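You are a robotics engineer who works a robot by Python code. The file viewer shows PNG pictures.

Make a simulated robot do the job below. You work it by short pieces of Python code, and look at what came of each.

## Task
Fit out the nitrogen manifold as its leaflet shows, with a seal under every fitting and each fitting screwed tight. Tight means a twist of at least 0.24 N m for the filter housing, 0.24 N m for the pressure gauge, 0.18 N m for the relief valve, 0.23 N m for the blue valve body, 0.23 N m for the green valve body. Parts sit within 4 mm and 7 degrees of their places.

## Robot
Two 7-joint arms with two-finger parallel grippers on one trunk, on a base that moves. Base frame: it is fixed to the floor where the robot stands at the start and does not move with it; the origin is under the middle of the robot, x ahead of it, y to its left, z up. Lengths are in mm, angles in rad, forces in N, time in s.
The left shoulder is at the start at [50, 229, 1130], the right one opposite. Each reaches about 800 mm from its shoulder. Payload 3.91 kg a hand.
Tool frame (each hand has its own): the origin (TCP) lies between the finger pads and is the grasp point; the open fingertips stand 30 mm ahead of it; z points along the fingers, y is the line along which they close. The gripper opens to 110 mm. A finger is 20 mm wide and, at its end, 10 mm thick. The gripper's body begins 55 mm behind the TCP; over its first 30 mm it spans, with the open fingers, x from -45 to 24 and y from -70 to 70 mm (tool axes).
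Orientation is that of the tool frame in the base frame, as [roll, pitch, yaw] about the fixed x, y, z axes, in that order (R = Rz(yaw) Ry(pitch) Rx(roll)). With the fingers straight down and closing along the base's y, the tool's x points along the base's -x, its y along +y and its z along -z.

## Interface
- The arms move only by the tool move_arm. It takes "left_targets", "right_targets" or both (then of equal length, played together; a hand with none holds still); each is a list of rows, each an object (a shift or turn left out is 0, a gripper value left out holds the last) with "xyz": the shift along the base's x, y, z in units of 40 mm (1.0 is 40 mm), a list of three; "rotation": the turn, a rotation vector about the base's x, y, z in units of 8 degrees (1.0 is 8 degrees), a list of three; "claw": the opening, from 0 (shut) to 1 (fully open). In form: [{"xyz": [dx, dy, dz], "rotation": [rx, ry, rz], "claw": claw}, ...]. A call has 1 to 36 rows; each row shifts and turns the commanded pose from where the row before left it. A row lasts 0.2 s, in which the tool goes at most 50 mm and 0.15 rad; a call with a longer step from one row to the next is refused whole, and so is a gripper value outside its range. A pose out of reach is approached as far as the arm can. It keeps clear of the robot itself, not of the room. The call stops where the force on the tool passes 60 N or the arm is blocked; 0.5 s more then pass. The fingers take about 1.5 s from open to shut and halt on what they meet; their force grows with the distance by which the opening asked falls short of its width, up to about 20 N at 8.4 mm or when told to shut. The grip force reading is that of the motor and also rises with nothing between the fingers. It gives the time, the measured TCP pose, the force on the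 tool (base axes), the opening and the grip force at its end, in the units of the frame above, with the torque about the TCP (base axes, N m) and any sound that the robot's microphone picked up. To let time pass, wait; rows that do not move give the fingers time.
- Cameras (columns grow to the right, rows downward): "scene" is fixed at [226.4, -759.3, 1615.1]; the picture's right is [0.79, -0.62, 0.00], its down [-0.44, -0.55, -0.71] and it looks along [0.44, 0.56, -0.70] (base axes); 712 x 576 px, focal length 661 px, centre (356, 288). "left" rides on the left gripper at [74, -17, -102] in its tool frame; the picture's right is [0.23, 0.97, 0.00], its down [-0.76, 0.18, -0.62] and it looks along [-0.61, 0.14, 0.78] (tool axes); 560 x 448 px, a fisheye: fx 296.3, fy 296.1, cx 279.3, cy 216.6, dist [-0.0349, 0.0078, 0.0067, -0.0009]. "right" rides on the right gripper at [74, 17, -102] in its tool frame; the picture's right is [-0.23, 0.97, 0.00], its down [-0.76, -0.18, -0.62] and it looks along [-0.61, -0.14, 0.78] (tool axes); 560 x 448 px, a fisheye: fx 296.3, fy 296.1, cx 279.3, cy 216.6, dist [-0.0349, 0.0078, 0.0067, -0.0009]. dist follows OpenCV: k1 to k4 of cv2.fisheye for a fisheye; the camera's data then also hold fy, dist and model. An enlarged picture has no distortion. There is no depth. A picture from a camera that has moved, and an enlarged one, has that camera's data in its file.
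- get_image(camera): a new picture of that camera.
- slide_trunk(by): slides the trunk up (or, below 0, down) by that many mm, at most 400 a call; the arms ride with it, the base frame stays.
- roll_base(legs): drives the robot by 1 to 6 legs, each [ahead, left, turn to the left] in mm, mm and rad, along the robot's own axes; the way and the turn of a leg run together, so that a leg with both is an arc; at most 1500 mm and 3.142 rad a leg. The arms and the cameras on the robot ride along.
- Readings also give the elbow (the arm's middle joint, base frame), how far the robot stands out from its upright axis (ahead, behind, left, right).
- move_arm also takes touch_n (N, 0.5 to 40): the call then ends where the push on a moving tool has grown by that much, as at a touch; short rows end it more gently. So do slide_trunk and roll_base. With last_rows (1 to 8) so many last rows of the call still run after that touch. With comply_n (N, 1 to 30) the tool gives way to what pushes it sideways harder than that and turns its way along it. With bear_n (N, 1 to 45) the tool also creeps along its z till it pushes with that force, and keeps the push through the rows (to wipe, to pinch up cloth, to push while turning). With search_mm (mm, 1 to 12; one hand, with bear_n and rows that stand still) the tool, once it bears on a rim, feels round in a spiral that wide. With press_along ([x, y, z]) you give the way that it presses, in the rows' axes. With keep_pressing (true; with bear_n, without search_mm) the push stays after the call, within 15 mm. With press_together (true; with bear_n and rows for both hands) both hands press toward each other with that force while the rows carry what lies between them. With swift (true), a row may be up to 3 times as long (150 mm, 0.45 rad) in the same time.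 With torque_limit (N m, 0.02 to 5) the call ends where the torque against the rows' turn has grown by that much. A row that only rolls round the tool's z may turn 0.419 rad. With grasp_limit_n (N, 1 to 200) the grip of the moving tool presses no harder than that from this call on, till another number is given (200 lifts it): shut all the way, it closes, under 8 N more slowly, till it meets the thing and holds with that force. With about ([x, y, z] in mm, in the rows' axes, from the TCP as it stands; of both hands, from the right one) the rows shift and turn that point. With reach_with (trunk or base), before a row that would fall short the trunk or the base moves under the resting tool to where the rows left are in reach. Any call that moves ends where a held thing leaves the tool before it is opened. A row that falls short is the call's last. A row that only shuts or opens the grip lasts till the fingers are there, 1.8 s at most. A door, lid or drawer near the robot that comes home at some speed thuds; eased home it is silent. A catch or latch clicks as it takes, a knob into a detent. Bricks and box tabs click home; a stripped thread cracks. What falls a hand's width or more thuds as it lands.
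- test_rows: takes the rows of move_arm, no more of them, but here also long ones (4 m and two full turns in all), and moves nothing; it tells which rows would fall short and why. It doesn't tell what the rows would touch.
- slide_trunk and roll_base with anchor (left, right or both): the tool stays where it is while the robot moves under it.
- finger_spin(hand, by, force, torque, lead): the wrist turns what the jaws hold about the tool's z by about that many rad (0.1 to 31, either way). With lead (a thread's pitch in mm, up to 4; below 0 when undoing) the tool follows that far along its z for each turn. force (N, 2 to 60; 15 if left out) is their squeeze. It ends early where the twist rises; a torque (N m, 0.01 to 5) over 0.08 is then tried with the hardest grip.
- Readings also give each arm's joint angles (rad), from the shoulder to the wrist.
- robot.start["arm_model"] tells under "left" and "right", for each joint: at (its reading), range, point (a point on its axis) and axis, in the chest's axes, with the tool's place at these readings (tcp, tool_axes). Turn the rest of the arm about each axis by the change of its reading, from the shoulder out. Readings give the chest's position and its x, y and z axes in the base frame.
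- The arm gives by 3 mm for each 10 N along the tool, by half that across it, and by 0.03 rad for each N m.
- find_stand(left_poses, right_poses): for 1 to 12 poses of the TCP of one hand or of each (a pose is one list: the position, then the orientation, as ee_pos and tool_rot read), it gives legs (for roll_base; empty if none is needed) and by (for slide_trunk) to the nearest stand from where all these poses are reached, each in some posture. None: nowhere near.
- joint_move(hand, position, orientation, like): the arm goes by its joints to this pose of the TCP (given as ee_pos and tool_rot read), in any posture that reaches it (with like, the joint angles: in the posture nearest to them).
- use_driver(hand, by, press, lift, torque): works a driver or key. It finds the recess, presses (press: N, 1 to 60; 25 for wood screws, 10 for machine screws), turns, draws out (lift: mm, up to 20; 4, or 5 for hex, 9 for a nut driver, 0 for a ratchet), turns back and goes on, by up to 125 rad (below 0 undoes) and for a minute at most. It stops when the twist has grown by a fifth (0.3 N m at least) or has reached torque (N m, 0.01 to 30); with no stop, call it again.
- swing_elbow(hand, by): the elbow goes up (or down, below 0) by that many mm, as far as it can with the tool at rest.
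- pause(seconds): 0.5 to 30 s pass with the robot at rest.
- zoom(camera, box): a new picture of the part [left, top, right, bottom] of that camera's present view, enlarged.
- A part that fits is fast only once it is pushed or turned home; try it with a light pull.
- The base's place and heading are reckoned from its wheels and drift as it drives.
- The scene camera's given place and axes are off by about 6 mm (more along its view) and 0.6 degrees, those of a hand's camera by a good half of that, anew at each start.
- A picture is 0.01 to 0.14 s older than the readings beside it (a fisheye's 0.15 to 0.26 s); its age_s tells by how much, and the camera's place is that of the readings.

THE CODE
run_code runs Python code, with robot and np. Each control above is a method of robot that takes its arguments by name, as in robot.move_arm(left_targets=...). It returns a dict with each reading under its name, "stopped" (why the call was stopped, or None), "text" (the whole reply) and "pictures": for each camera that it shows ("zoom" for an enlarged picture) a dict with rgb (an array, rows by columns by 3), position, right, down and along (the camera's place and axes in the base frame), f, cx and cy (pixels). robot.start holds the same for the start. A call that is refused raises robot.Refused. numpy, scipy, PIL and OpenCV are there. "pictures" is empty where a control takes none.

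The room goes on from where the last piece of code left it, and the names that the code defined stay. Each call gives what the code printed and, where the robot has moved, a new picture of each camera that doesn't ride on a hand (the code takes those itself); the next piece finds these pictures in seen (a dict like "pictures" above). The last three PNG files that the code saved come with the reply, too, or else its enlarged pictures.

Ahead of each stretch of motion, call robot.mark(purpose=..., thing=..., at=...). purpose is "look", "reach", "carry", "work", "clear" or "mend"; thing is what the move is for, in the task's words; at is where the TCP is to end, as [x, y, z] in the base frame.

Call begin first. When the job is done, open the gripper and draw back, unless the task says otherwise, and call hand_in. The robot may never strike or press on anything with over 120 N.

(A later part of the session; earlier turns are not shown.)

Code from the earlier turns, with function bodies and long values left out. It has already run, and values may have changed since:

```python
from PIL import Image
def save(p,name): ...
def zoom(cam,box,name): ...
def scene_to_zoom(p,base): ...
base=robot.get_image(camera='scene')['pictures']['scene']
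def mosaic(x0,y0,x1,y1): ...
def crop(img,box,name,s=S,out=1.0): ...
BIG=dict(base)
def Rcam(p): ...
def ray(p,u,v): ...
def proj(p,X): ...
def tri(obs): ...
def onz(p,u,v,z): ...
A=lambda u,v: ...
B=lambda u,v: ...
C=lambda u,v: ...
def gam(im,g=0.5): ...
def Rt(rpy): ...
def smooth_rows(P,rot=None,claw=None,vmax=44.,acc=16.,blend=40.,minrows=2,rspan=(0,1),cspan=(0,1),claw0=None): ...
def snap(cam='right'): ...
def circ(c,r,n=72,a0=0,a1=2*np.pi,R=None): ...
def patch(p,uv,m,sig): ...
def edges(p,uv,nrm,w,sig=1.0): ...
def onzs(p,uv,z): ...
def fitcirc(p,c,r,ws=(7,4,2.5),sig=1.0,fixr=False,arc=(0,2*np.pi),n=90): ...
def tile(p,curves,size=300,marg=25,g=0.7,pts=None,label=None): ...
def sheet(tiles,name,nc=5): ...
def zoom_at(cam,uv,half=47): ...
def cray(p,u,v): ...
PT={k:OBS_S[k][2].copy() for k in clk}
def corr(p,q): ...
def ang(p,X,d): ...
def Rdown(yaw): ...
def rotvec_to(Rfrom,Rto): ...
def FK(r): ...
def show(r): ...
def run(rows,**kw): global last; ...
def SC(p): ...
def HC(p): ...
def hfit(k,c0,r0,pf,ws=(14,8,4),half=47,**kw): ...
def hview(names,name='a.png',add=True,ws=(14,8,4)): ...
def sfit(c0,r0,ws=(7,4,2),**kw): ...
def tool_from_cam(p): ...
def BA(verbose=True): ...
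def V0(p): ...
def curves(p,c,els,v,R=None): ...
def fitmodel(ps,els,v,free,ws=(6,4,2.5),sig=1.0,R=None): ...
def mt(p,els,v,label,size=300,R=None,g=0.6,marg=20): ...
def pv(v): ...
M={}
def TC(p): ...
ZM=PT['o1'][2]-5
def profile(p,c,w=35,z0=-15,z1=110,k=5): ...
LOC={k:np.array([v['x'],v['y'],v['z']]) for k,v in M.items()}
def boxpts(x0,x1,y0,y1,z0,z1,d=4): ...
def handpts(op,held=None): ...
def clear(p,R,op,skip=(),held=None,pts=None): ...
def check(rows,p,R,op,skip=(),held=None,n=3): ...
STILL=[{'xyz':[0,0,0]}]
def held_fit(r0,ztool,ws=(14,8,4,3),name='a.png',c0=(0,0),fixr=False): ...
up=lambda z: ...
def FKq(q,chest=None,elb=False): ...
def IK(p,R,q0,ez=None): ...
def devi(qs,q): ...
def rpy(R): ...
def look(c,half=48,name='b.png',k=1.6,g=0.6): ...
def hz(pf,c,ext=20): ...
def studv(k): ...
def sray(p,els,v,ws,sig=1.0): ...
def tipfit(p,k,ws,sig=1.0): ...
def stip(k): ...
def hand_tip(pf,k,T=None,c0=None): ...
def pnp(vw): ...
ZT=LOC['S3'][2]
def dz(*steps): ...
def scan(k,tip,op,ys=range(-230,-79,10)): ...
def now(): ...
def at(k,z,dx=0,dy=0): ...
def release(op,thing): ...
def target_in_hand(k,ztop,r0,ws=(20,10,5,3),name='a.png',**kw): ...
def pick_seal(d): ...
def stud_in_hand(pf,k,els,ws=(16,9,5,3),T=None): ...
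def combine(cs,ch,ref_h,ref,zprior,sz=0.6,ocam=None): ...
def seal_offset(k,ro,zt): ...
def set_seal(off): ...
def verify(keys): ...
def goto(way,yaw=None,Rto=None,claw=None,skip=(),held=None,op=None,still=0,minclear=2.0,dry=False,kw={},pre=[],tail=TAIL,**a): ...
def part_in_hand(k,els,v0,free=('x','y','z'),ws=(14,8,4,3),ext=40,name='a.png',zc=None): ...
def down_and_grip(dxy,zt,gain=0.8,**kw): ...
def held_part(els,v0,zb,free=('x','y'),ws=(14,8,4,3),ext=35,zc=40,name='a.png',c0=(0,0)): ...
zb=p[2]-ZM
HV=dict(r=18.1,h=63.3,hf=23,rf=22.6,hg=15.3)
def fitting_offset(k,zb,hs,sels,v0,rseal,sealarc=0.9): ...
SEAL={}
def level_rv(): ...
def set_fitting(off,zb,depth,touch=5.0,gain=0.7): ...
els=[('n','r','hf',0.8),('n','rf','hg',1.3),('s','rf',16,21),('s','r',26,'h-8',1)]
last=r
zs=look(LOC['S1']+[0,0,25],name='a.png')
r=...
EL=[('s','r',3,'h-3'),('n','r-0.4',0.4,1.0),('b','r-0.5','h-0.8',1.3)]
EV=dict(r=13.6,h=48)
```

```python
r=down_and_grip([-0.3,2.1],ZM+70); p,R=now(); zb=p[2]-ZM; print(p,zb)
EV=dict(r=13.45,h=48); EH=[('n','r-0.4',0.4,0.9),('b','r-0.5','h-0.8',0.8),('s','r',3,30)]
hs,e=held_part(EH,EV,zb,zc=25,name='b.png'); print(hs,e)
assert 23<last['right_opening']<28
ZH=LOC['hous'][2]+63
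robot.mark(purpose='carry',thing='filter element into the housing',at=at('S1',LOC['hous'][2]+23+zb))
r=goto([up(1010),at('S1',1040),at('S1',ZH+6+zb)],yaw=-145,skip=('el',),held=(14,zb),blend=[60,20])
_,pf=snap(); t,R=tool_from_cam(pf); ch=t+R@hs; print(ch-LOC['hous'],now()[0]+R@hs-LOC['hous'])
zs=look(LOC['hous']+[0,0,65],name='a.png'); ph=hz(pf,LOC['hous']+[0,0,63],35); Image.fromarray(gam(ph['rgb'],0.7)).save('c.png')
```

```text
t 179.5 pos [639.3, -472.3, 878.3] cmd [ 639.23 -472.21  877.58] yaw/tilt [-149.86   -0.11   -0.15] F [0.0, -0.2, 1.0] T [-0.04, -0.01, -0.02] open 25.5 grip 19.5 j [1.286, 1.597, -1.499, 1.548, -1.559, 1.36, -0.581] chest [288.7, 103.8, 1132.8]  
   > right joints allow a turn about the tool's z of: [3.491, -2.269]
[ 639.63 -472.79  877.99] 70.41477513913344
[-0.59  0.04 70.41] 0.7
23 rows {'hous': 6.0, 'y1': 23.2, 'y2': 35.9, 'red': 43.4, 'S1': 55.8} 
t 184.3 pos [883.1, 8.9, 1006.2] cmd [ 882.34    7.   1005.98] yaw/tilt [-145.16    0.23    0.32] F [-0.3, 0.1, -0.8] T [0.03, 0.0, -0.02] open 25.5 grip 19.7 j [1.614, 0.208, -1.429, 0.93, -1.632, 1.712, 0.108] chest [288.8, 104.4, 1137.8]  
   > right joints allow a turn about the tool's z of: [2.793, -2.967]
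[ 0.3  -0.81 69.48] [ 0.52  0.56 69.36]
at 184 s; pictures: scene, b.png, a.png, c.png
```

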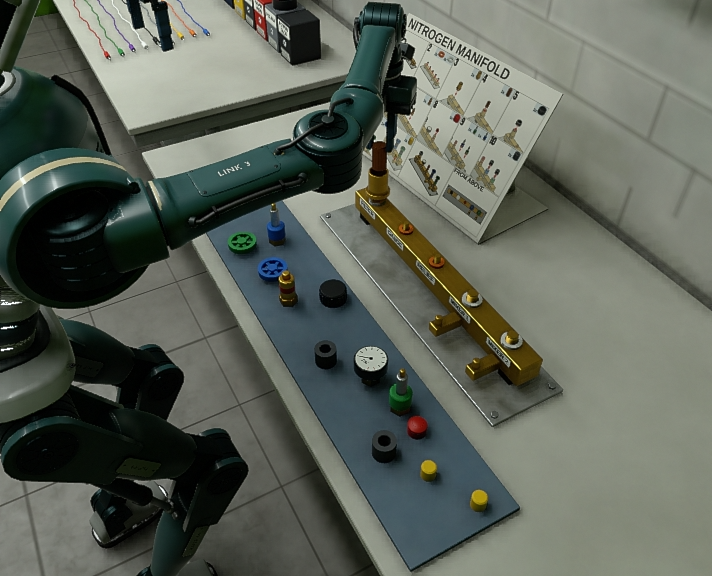

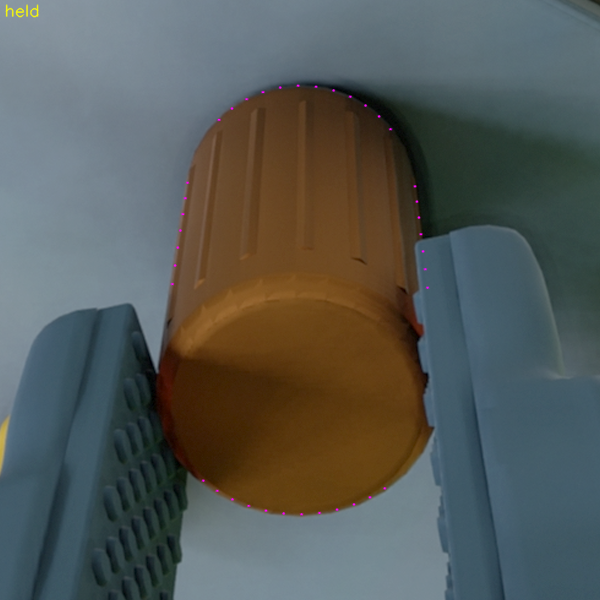

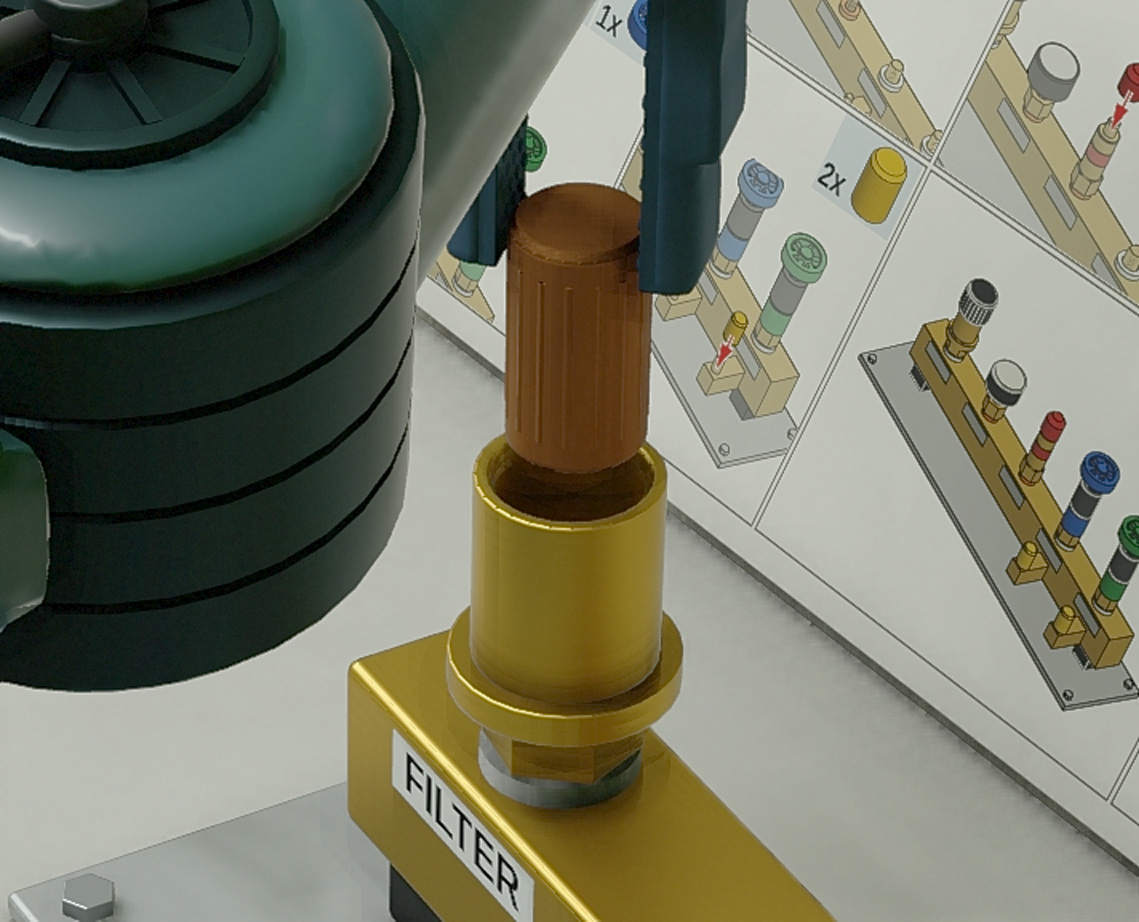

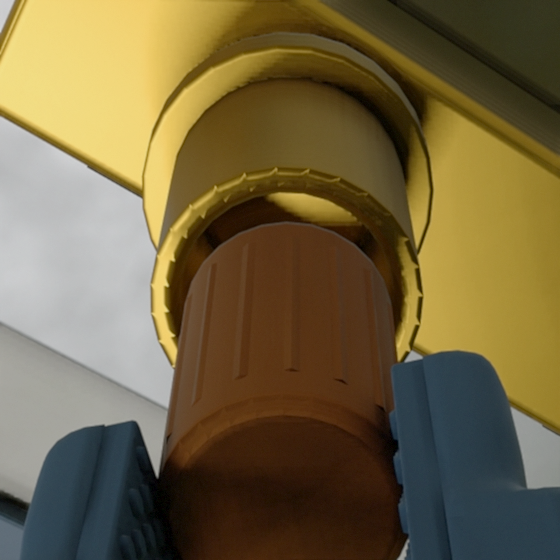

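```python
def pair_offset(tgt,zf,tS,tH,tv,hs,hS,hv,ext=35,sh_half=48,name='a.png',zc=0):
    """tgt: target's base; zf: height of its mouth; tS/tH: its edges for scene/hand; hs: held base in the tool; hS: held edges for scene"""
    _,pf=snap(); T=[]; t,R=tool_from_cam(pf); p,_=now(); ch=t+R@np.array(hs)
    ps=SC(zoom_at('scene',proj(SC(base),tgt+[0,0,zf+zc])[0],sh_half))
    v=fitmodel([ps],hS,{**hv,'x':ch[0],'y':ch[1],'z':ch[2]},['x','y'],ws=(8,5,3,2)); cs=np.array([v['x'],v['y'],v['z']])
    cv=curves(ps,cs,hS,v); ts=np.array(tgt,float); es=0
    if tS:
        w=fitmodel([ps],tS,{**tv,'x':tgt[0],'y':tgt[1],'z':tgt[2]},['x','y'],ws=(8,5,3,2)); ts=np.array([w['x'],w['y'],w['z']]); cv+=curves(ps,ts,tS,w); es=w['err']
    T.append(tile(ps,[q[::2] for q in cv],size=600,marg=40,g=0.6))
    ph=hz(pf,tgt+[0,0,zf],ext); u=fitmodel([ph],tH,{**tv,'x':tgt[0],'y':tgt[1],'z':tgt[2]},['x','y'],ws=(14,8,4,3),sig=1.5); th=np.array([u['x'],u['y'],tgt[2]+zf]); T.append(mt(ph,tH,u,'hand',size=600,marg=70))
    c,res=combine(cs-(ts-tgt) if v['err']<0.8 else None,ch,th,tgt+[0,0,zf],p-t,sz=1.0,ocam=HC(pf)['position'])
    print('scene',(cs-ts)[:2],round(v['err'],2),round(es,2),'target in scene',(ts-tgt)[:2],'| hand',(ch-th)[:2],round(u['err'],2),'| reading',(p+R@np.array(hs)-tgt),'| best',c-tgt,res)
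    sheet(T,name,2); return c-tgt
els=[('n','r','hf',0.8),('n','rf','hg',1.3),('s','r',26,'h-3'),('n','r','h-0.9',1.2)]
print(pv(fitmodel([zs],els,{**HV,'x':LOC['S1'][0],'y':LOC['S1'][1],'z':866},['z','hf','hg','r','rf'],ws=(8,5,3))))
print(pv(fitmodel([SC(BIG)],els,{**HV,'x':M['hous']['x']-.4,'y':M['hous']['y'],'z':ZM},['x','y','h','hf','hg','r','rf'],ws=(8,5,3))))
off=pair_offset(LOC['hous'],63,[('s','r',26,'h-3'),('n','r','h-0.9',1.2)],[('s','r',30,'h-3'),('n','r','h-0.9',1.3)],HV,hs,[('s','r',4,36),('n','r-0.5',0.6,0.7),('b','r-0.5','h-0.8',0.6)],EV)
```

```text
{'r': 18.38, 'h': 63.3, 'hf': 22.59, 'rf': 22.9, 'hg': 15.51, 'x': 882.34, 'y': 7.0, 'z': 865.78, 'err': 0.31}
{'r': 16897.26, 'h': -684640.16, 'hf': -721659.0, 'rf': 20869.79, 'hg': -728625.02, 'x': 307856.17, 'y': 239089.41, 'z': 807.58, 'err': 0.27}
scene [ 0.36 -1.25] 0.32 0.78 target in scene [1.04 1.74] | hand [0.75 0.22] 0.65 | reading [ 0.52  0.56 69.36] | best [ 0.84 -0.27 68.8 ] [-0.88  1.02  1.22 -1.28  0.32 -0.83 -0.57]
at 184 s; pictures: a.png
```

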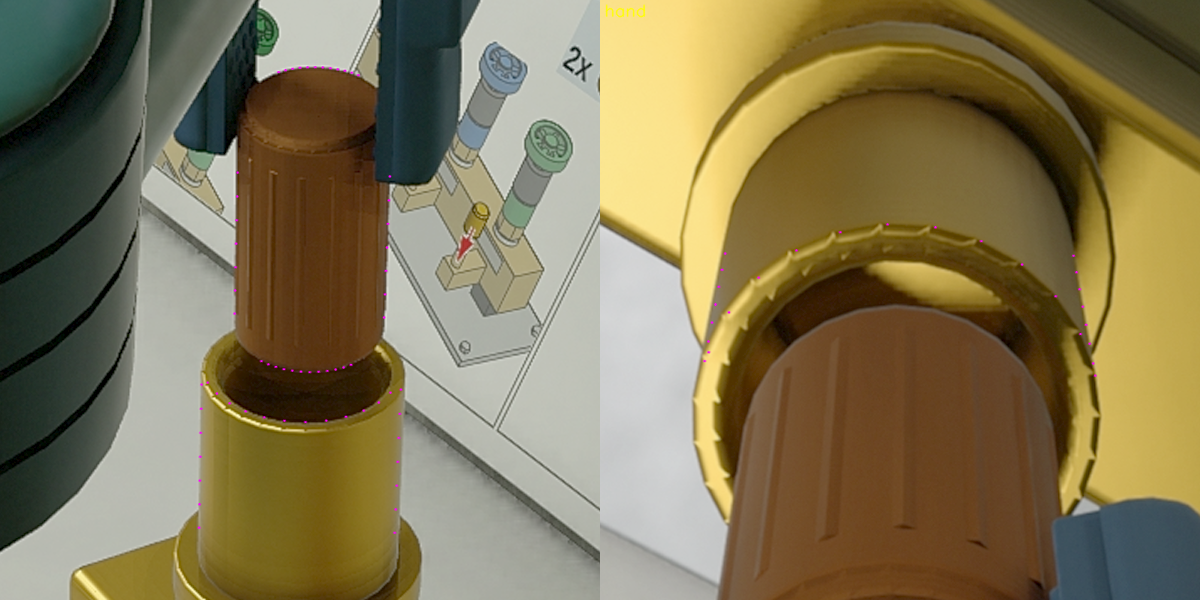

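```python
LOC['hous']=np.r_[LOC['S1'][:2],865.8]
rv,p,R=level_rv(); rv*=0.7; dxy=-0.7*np.array([1.0,0.3])-np.cross(rv,R@np.array([0,0,zb]))[:2]
rows=[{'xyz':[dxy[0]/40,dxy[1]/40,-2/40],'rotation':(rv/np.radians(8)).tolist()}]+dz(-2.5,-2.5,-3,-4,-5,-5,-5,-5,-5,-3,-2,-1.5,-1.5,-1.5,-1)+STILL
r=run(rows,touch_n=5.0); p2=now()[0]; print(p[2]-p2[2],p2,p2[2]-zb-LOC['hous'][2]); zs=look(LOC['hous']+[0,0,55],name='a.png'); print(held_part(EH,EV,zb,zc=35,name='b.png'))
```

```text
t 187.9 pos [882.1, 8.3, 959.1] cmd [881.94   6.68 956.48] yaw/tilt [-145.22    0.06   -0.03] F [-0.4, 0.3, 3.7] T [-0.09, 0.0, 0.0] open 25.5 grip 20.6 j [1.538, 0.222, -1.456, 0.955, -1.66, 1.637, 0.115] chest [288.4, 104.5, 1137.9]  
   > right joints allow a turn about the tool's z of: [2.793, -2.967]
47.072692092885404 [881.9    7.72 959.27] 23.057785263679648
(array([-0.81, -0.12, 70.41]), 0.34)
at 188 s; pictures: scene, a.png, b.png
```

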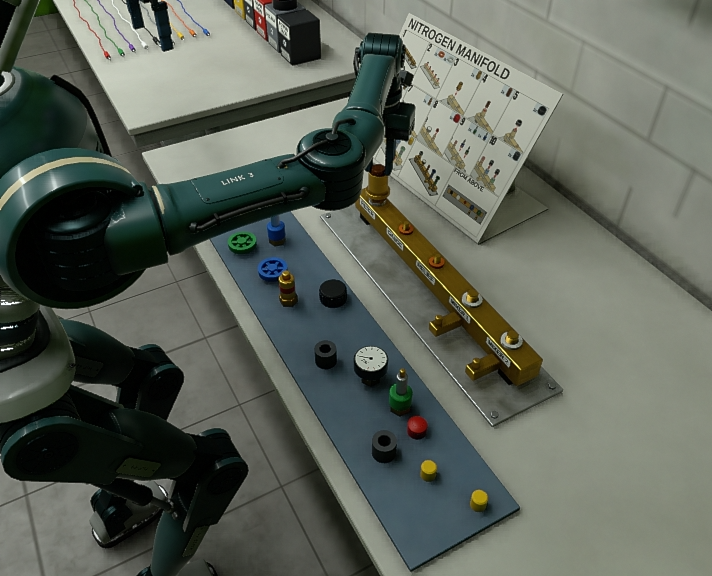

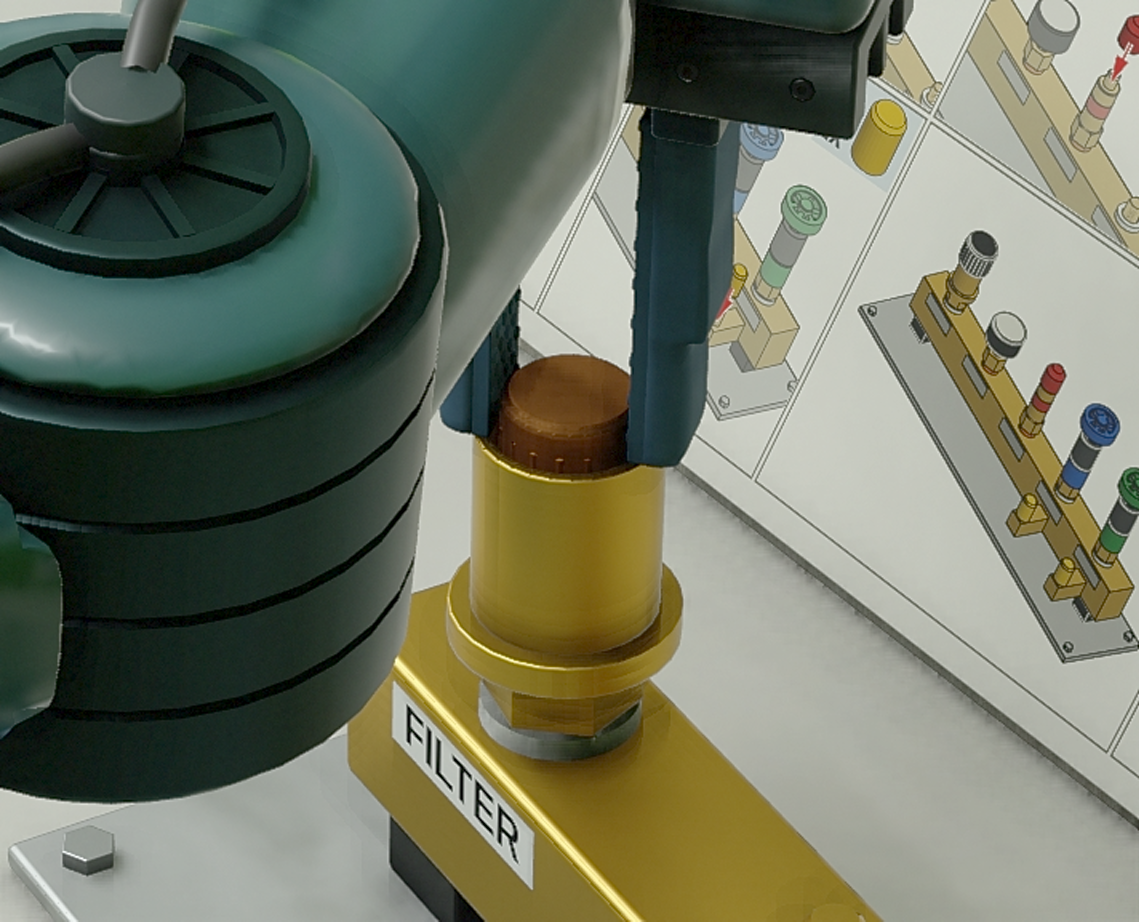

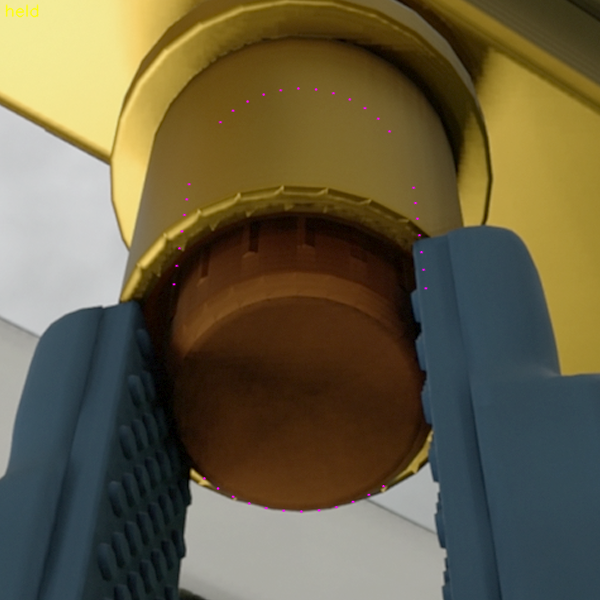

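```python
LOC['el']=LOC['hous']+[0,0,23]
verify(['cap','rel','gauge']); scan('cap',4,62)
release(40,'filter element')
robot.mark(purpose='reach',thing='black filter cap',at=at('cap',ZM+34))
r=goto([up(990),at('cap',950),at('cap',ZM+25+30+4)],yaw=-150,claw=62/110,skip=('bar',),blend=[18,40],cspan=(0.0,1),minclear=-0.5)
CP=[('s','r',3,16),('n','r-0.3',0.3,1.0),('f','rt','h')]; CV=dict(r=23.6,rt=20.5,h=25.5)
d,v=part_in_hand('cap',CP,CV,ext=40,free=('x','y','r','rt','h'))
```

```text
match {'cap': 0.98, 'rel': 0.99, 'gauge': 1.0}
cap [(-230, 34), (-220, 36), (-210, 36), (-200, 35), (-190, 32), (-180, 31), (-170, 29), (-160, 23), (-150, 19), (-140, 16), (-130, 17), (-120, 17), (-110, 16), (-100, 17), (-90, 21), (-80, 27)]
t 188.9 pos [882.2, 8.1, 959.0] cmd [881.94   6.68 956.48] yaw/tilt [-145.22    0.06   -0.15] F [1.6, 0.7, 0.8] T [-0.01, 0.01, 0.01] open 40.3 grip 0.0 j [1.538, 0.222, -1.456, 0.955, -1.658, 1.639, 0.115] chest [288.8, 104.4, 1137.8]  
   > right joints allow a turn about the tool's z of: [2.793, -2.967]
15 rows {'cap': 7.9, 'hous': 12.2, 'el': 16.6, 'rel': 19.9, 'S1': 56.3} 
t 192.0 pos [693.3, -106.5, 864.7] cmd [ 693.42 -105.67  866.58] yaw/tilt [-149.69   -0.11    0.21] F [-0.3, 0.0, -1.0] T [0.01, 0.02, 0.01] open 62.4 grip 0.0 j [1.295, 0.913, -1.492, 1.997, -1.785, 1.517, 0.552] chest [288.3, 103.9, 1129.1]  
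   > right joints allow a turn about the tool's z of: [2.443, -3.491]
cap fixed z [-1.03  0.02  0.  ] free [-0.72  0.25  0.  ] {'rt': 20.98, 'h': 26.17, 'err': 0.81} | rel tool [ -1.51   1.25 -57.46] by reading [ -0.15   0.73 -56.89]
at 192 s; pictures: scene, a.png
```

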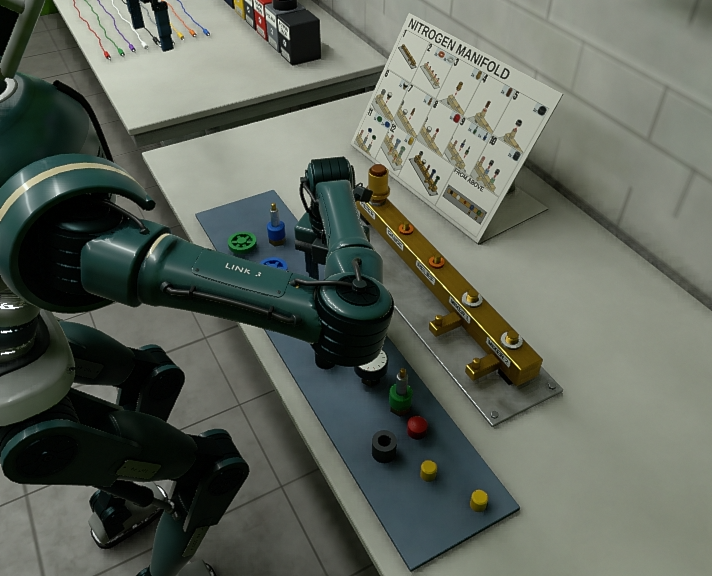

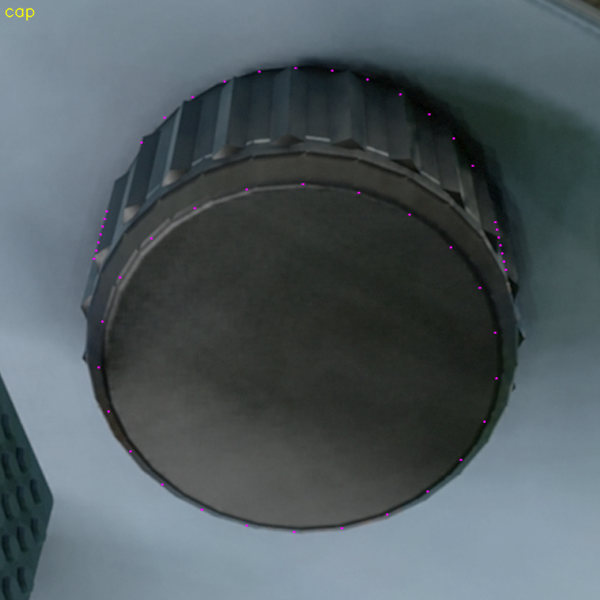

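```python
r=down_and_grip([-1.3,1.0],ZM+34); p,R=now(); zb=p[2]-ZM; print(p,zb)
CV=dict(r=23.6,rt=20.6,h=26); CH=[('n','r-0.3',0.3,0.8),('f','rt','h')]
hs,e=held_part(CH,CV,zb,zc=18,ext=40,name='b.png'); print(hs,e)
assert 42<last['right_opening']<50
robot.mark(purpose='carry',thing='black cap onto the filter housing',at=at('S1',917+zb))
ZE=LOC['el'][2]+48
r=goto([up(960),at('S1',ZE+45+zb),at('S1',ZE+3+zb)],yaw=-145,skip=('cap',),held=(24,zb),blend=[60,20])
off=pair_offset(LOC['hous'],55,None,[('s','r',28,50),('n','r','hf',1.1)],{**HV,'r':18.3,'hf':22.7},hs,[('n','r-0.3',0.3,0.8),('f','rt','h')],CV,zc=15)
```

```text
t 194.1 pos [692.6, -104.8, 840.2] cmd [ 692.53 -105.6   841.58] yaw/tilt [-149.81   -0.29   -0.21] F [0.1, -0.4, -0.2] T [0.03, -0.02, -0.01] open 44.5 grip 20.2 j [1.25, 0.901, -1.511, 1.97, -1.826, 1.473, 0.543] chest [288.3, 103.9, 1129.1]  
   > right joints allow a turn about the tool's z of: [2.443, -3.491]
[ 693.3  -105.19  840.4 ] 32.816482868457
[-1.26 -0.05 32.82] 1.03
16 rows {'el': 3.0, 'hous': 11.0, 'rel': 24.5, 'S1': 60.1, 'bw': 61.2} 
t 197.5 pos [881.0, 7.8, 973.9] cmd [882.34   7.   972.62] yaw/tilt [-145.28    0.34    0.21] F [-1.0, 0.1, -0.3] T [0.02, 0.0, 0.02] open 44.5 grip 20.1 j [1.56, 0.218, -1.422, 0.953, -1.667, 1.681, 0.117] chest [288.1, 103.2, 1131.7]  
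   > right joints allow a turn about the tool's z of: [2.793, -2.967]
scene [0.4  0.54] 0.55 0 target in scene [0. 0.] | hand [-0.77 -0.68] 0.59 | reading [-1.47 -0.11 75.1 ] | best [-0.43 -0.45 76.02] [-0.08 -0.12 -0.19  0.28  1.03 -0.34  0.93]
at 197 s; pictures: scene, b.png, a.png
```

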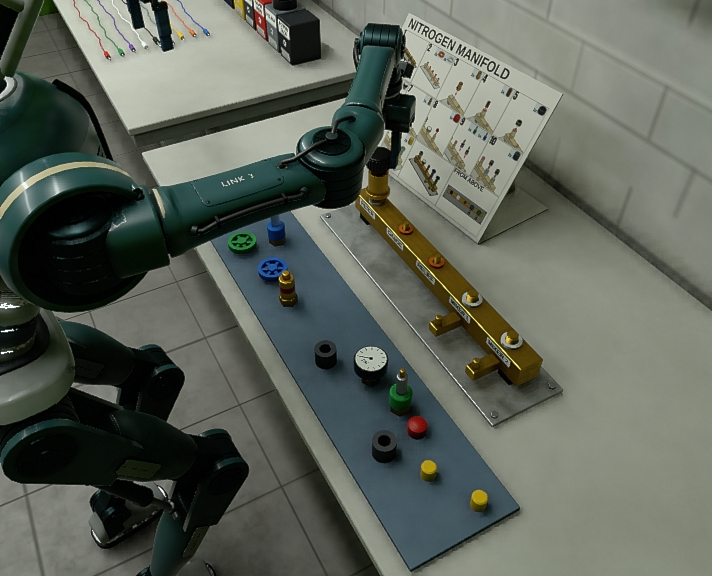

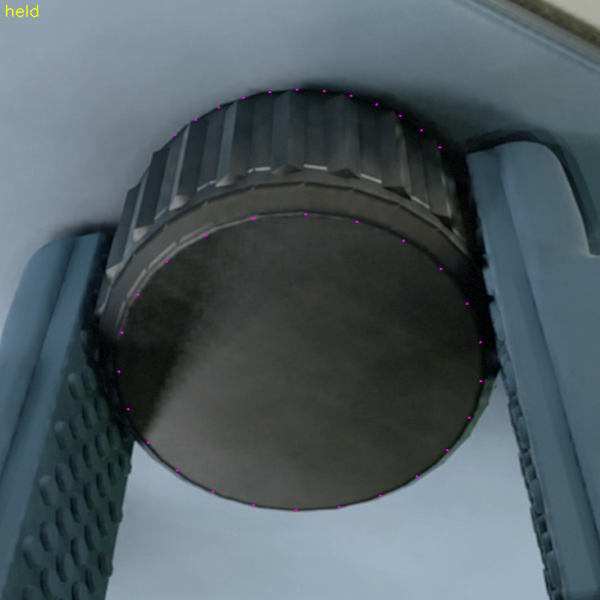

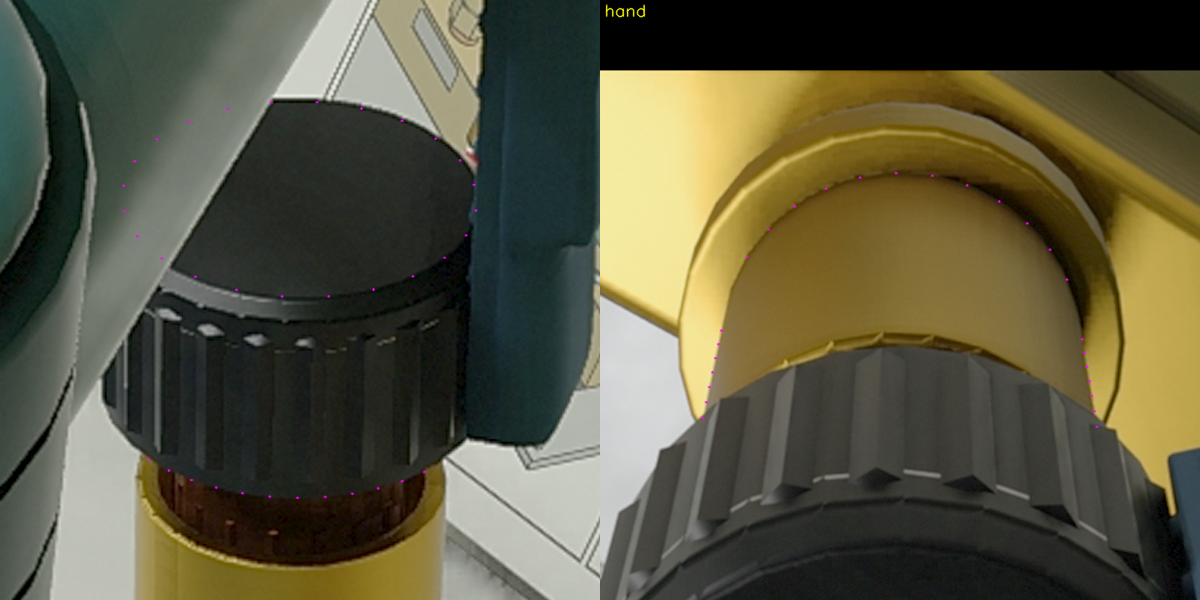

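```python
rv,p,R=level_rv(); rv*=0.7; dxy=-0.7*off[:2]-np.cross(rv,R@np.array([0,0,zb]))[:2]
rows=[{'xyz':[dxy[0]/40,dxy[1]/40,-3/40],'rotation':(rv/np.radians(8)).tolist()}]+dz(-4,-4,-2.5,-2,-2,-2,-2,-2,-2,-1.5,-1.5,-1.5,-1.5)+STILL
r=run(rows,touch_n=5.0); p2=now()[0]; print(p[2]-p2[2],p2,'cap base over housing base',off[2]-(p[2]-p2[2])); zs=look(LOC['hous']+[0,0,55],name='a.png'); print(held_part(CH,CV,zb,zc=18,ext=40,name='b.png'))
```

```text
t 200.4 pos [883.0, 8.2, 949.9] cmd [882.76   7.36 941.12] yaw/tilt [-145.16    0.23    0.09] F [1.5, 0.4, -0.1] T [0.02, 0.08, 0.02] open 44.5 grip 19.8 j [1.524, 0.222, -1.436, 0.958, -1.681, 1.641, 0.117] chest [288.1, 103.3, 1131.7] STOP stopped in row 12 (right hand): the force on the tool changed by as much as was asked; the commanded pose now lies on the row's line, as far along as the tool got
   > right joints allow a turn about the tool's z of: [2.793, -2.967]
   > heard: snap
   > stopped in row 12 (right hand): the force on the tool changed by as much as was asked; the commanded pose now lies on the row's line, as far along as the tool got
24.113902366065986 [882.16   7.6  949.6 ] cap base over housing base 51.907224021062916
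(array([-1.22, -0.06, 32.82]), 0.6)
at 200 s; pictures: scene, a.png, b.png
```

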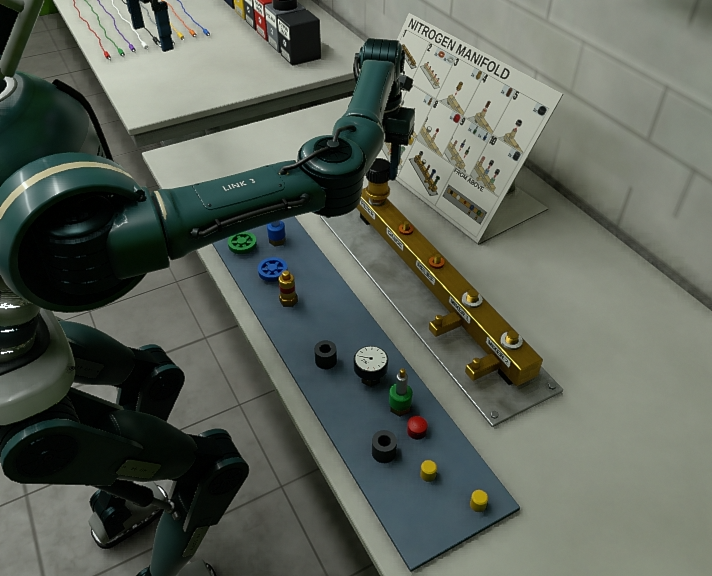

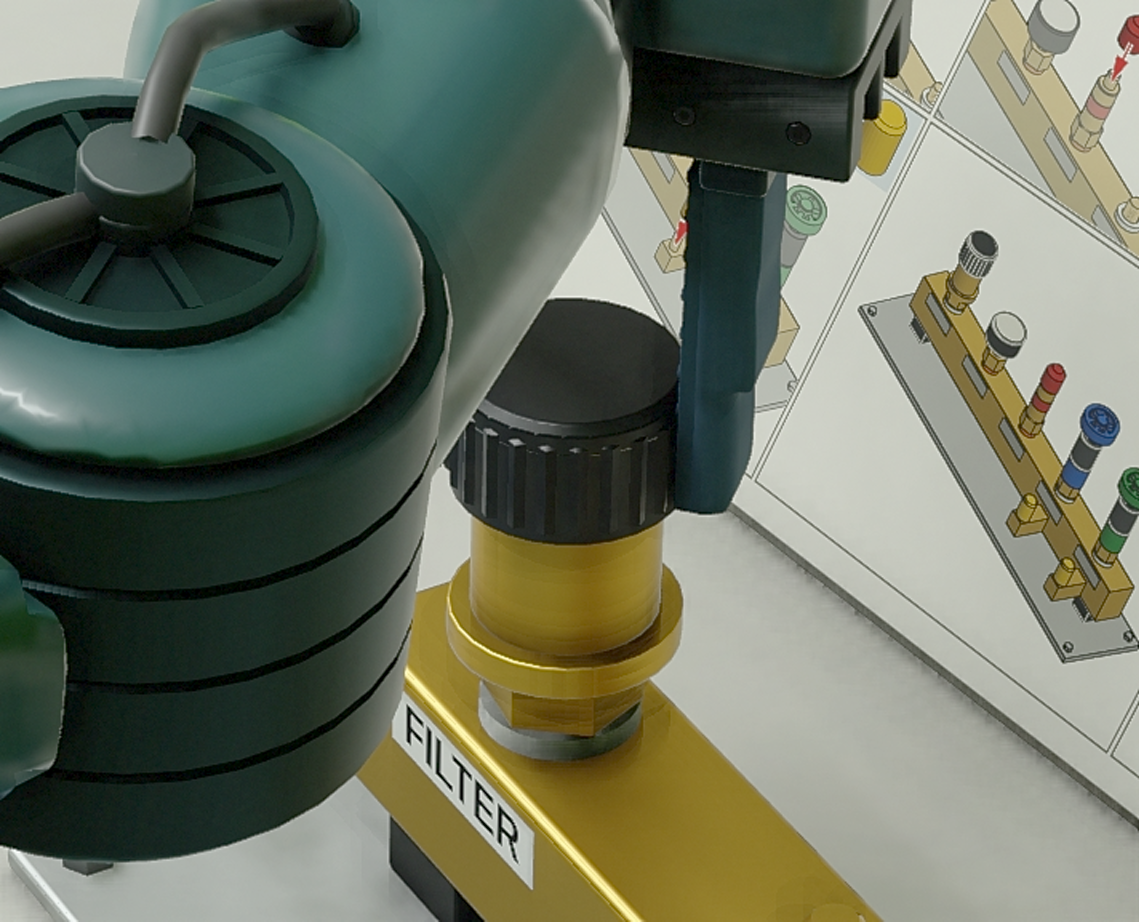

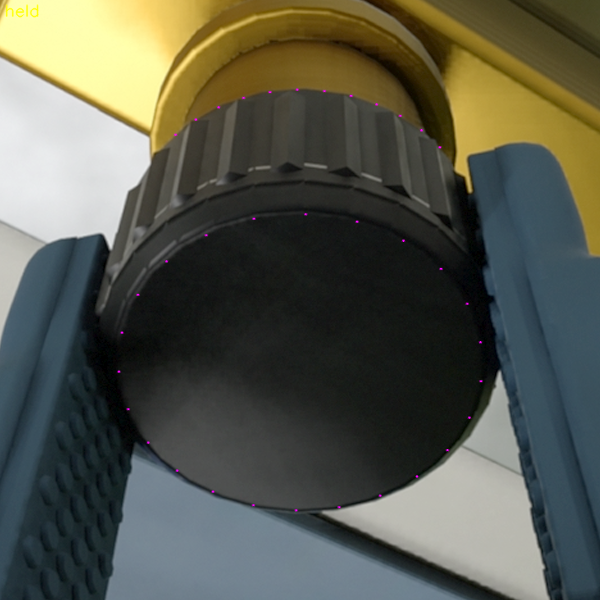

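```python
robot.mark(purpose='work',thing='press the black cap home and try it',at=now()[0].tolist())
z0=now()[0][2]
r=run(dz(-1.5,-1.5,-1)+STILL*2,touch_n=12.0); print(now()[0][2]-z0,r.get('right_mean force'))
r=run(dz(1.5,1.2,1,1,1,1,1)+STILL*2,touch_n=3.0+max(0,r['right_wrist_force'][2])); print(now()[0][2]-z0,r.get('right_mean force'))
```

```text
t 201.6 pos [883.0, 8.2, 949.9] cmd [882.76   7.36 937.12] yaw/tilt [-145.16    0.34    0.09] F [0.5, 0.5, 7.2] T [0.02, 0.13, 0.05] open 44.2 grip 19.7 j [1.522, 0.22, -1.436, 0.955, -1.681, 1.639, 0.113] chest [287.6, 103.2, 1131.8]  
   > right joints allow a turn about the tool's z of: [2.967, -2.967]
-0.19277404400486375 [0.98, -0.39, 7.69]
t 203.6 pos [882.9, 8.1, 949.9] cmd [882.76   7.36 944.82] yaw/tilt [-145.16    0.34    0.09] F [3.7, 2.0, -4.9] T [0.05, -0.04, 0.02] open 44.2 grip 19.4 j [1.524, 0.225, -1.436, 0.965, -1.681, 1.639, 0.12] chest [290.4, 103.8, 1132.6]  
   > right joints allow a turn about the tool's z of: [2.793, -2.967]
0.14452874393168713 [3.04, 2.3, -5.09]
at 204 s; pictures: scene
```

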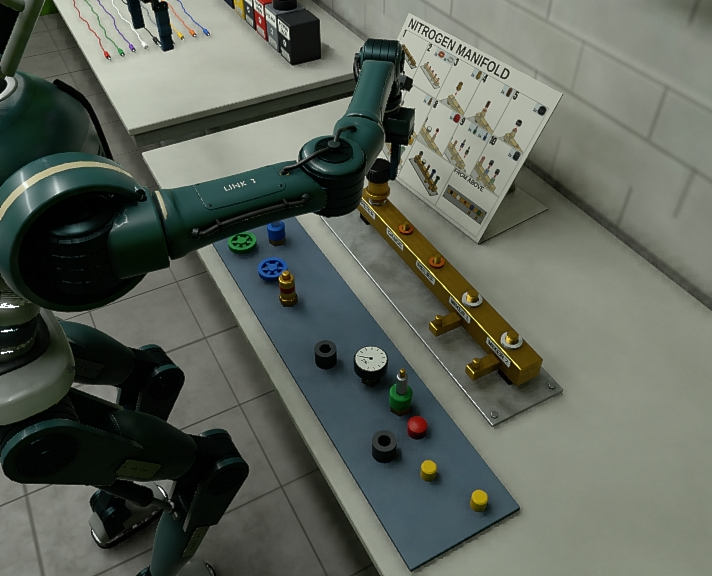

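```python
LOC['cap']=LOC['hous']+[0,0,52]
verify(['gauge','gv','s2','red']); scan('gauge',26,64)
release(64,'black filter cap')
robot.mark(purpose='reach',thing='pressure gauge',at=at('gauge',ZM+56))
r=goto([up(1000),at('gauge',955),at('gauge',ZM+48.3+30+4)],yaw=-135,claw=64/110,skip=('bar',),blend=[16,40])
d=target_in_hand('gauge',PT['gauge'][2],23.0); print(d)
```

```text
match {'gauge': 1.0, 'gv': 0.98, 's2': 0.99, 'red': 0.99}
gauge [(-230, 26), (-220, 19), (-210, 13), (-200, 9), (-190, 8), (-180, 9), (-170, 8), (-160, 9), (-150, 12), (-140, 17), (-130, 18), (-120, 23), (-110, 29), (-100, 32), (-90, 33), (-80, 33)]
t 204.7 pos [881.4, 6.6, 950.0] cmd [882.76   7.36 944.82] yaw/tilt [-145.16    0.34    0.09] F [0.1, 0.4, 0.6] T [0.0, 0.0, -0.03] open 64.2 grip 0.1 j [1.522, 0.225, -1.436, 0.965, -1.681, 1.641, 0.119] chest [288.4, 102.8, 1132.2]  
   > right joints allow a turn about the tool's z of: [2.793, -2.967]
18 rows {'gauge': 7.6, 'cap': 7.7, 'hous': 13.3, 'el': 18.1, 'gv': 25.2} 
t 208.4 pos [633.7, -279.4, 893.4] cmd [ 635.15 -280.28  889.88] yaw/tilt [-134.45   -0.23    0.03] F [-0.8, 0.3, -0.7] T [0.01, 0.03, -0.01] open 64.2 grip 0.1 j [1.253, 1.487, -1.41, 2.105, -1.674, 1.454, -0.178] chest [288.3, 102.8, 1132.1]  
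   > right joints allow a turn about the tool's z of: [3.142, -2.793]
gauge seen vs known [-0.02  1.87] scaled [-0.44  1.62 -0.87] dia 45.71 err 0.11 tool [ 634.89 -278.61  891.8 ]
[ -0.18  -0.05 -36.82]
at 208 s; pictures: scene, a.png
```

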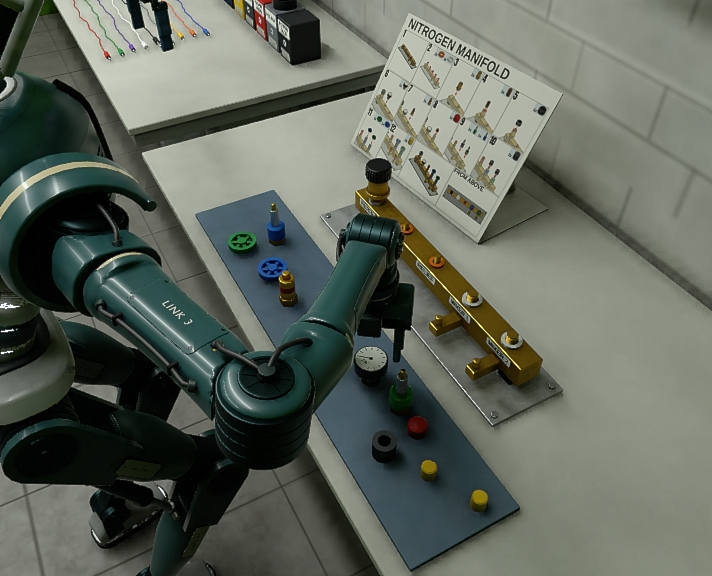

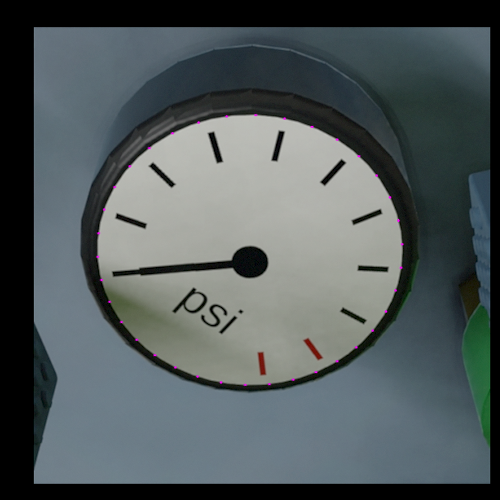

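```python
r=down_and_grip(d[:2],ZM+56); p,R=now(); zb=p[2]-ZM; print(p,zb)
hc,dia,e=held_fit(23.0,zb-48.3,name='b.png'); print(hc,dia,e)
assert 45<last['right_opening']<52
hs=np.array([hc[0],hc[1],zb])
robot.mark(purpose='carry',thing='pressure gauge to the GAUGE stud',at=at('S2',ZT+8+zb))
r=goto([up(960),at('S2',985),at('S2',879.8+5+zb)],yaw=-140,skip=('gauge',),held=(25,zb),blend=[50,25])
zs=look(LOC['S2']+[0,0,30],name='a.png'); _,pf=snap(); Image.fromarray(gam(hz(pf,LOC['S2']+[0,0,25],45)['rgb'],0.7)).save('c.png')
```

```text
t 210.7 pos [636.0, -277.7, 865.2] cmd [ 634.06 -278.89  863.58] yaw/tilt [-134.45   -0.11    0.03] F [0.2, 0.0, 0.1] T [0.02, 0.02, -0.01] open 51.1 grip 20.0 j [1.197, 1.47, -1.443, 2.084, -1.726, 1.379, -0.171] chest [288.4, 102.8, 1132.1]  
   > right joints allow a turn about the tool's z of: [3.142, -2.793]
[ 635.42 -278.39  865.07] 57.489506622020826
[-1.11 -0.16  9.19] 46.262561149336534 0.11621423200934819
17 rows {'S2': 6.1, 'o1': 17.2, 's1': 21.8, 'bar': 22.2, 'gv': 25.5} 
t 214.4 pos [866.3, -93.2, 940.3] cmd [866.41 -91.89 942.29] yaw/tilt [-140.12   -0.     -0.03] F [0.0, 0.3, -1.7] T [0.0, 0.0, -0.01] open 51.1 grip 20.1 j [1.463, 0.504, -1.388, 1.178, -1.707, 1.655, -0.04] chest [288.5, 103.2, 1134.0]  
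   > right joints allow a turn about the tool's z of: [2.967, -2.967]
at 214 s; pictures: scene, b.png, a.png, c.png
```

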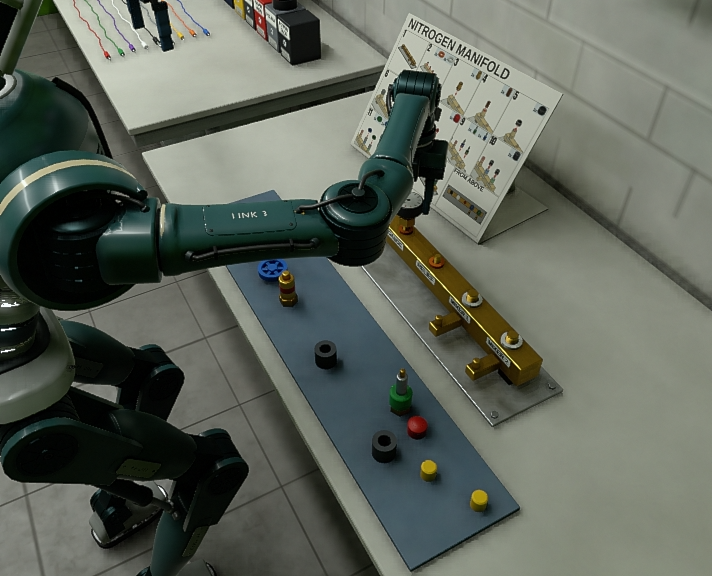

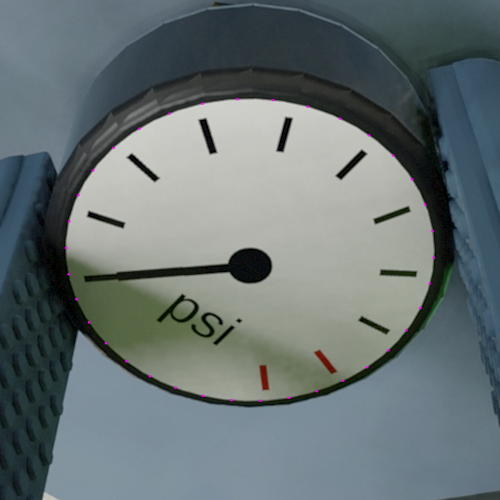

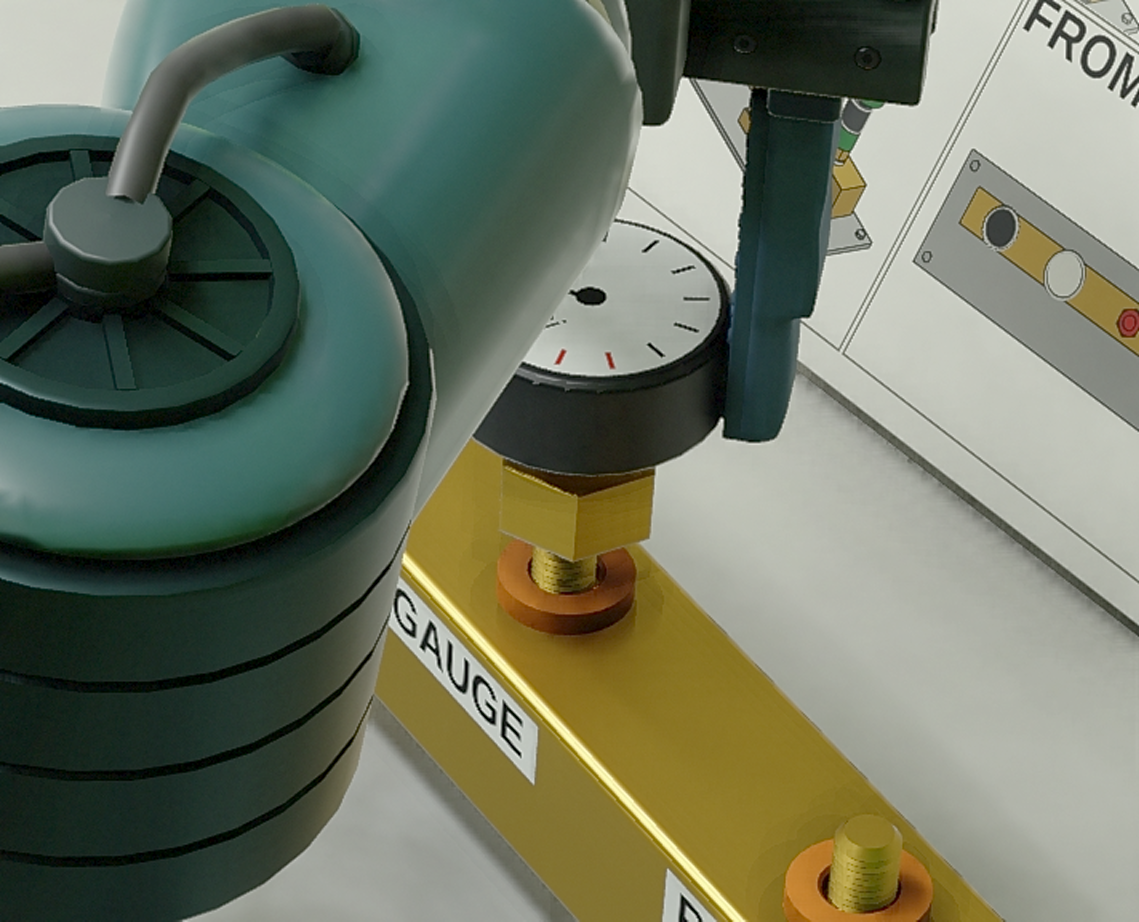

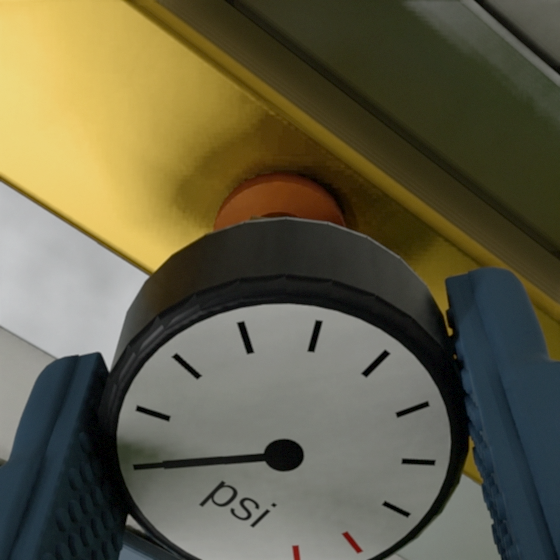

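```python
ZT=862.1
for k in ['S1','S2','S3','S4','S5']: LOC[k][2]=ZT
def seal_in_scene(k,ro):
    ps=SC(zoom_at('scene',proj(SC(base),LOC[k])[0],48)); els=[('n',ro,5,1.5),('n',ro,0,1.3),('s',ro,0.5,4.5)]
    v=fitmodel([ps],els,dict(x=LOC[k][0],y=LOC[k][1],z=ZT),['x','y'],ws=(6,4,2)); c=np.array([v['x'],v['y'],ZT]); print('seal',k,c-LOC[k],round(v['err'],2)); return c
for k,ro in [('S2',13),('S3',13),('S4',16),('S5',16)]: SEAL[k]=seal_in_scene(k,ro)
GV=dict(r=23.0,h=48.3)
off=fitting_offset('S2',zb,hs,[('n','r','h',1.5),('f',2.4,'h')],GV,13)
```

```text
seal S2 [ 0.42 -0.51  0.  ] 0.2
seal S3 [-0.76  0.1   0.  ] 0.19
seal S4 [-0.41 -0.86  0.  ] 0.16
seal S5 [ 0.2  -0.16  0.  ] 0.19
scene [ 0.83 -1.6 ] 0.42 | hand [-1.07 -2.87] 0.57 | reading [-1.34 -1.63 20.37] | best [-0.36 -2.67 21.43] [-0.7   0.23  0.75 -0.03  0.97 -1.04  1.77]
at 214 s; pictures: a.png
```

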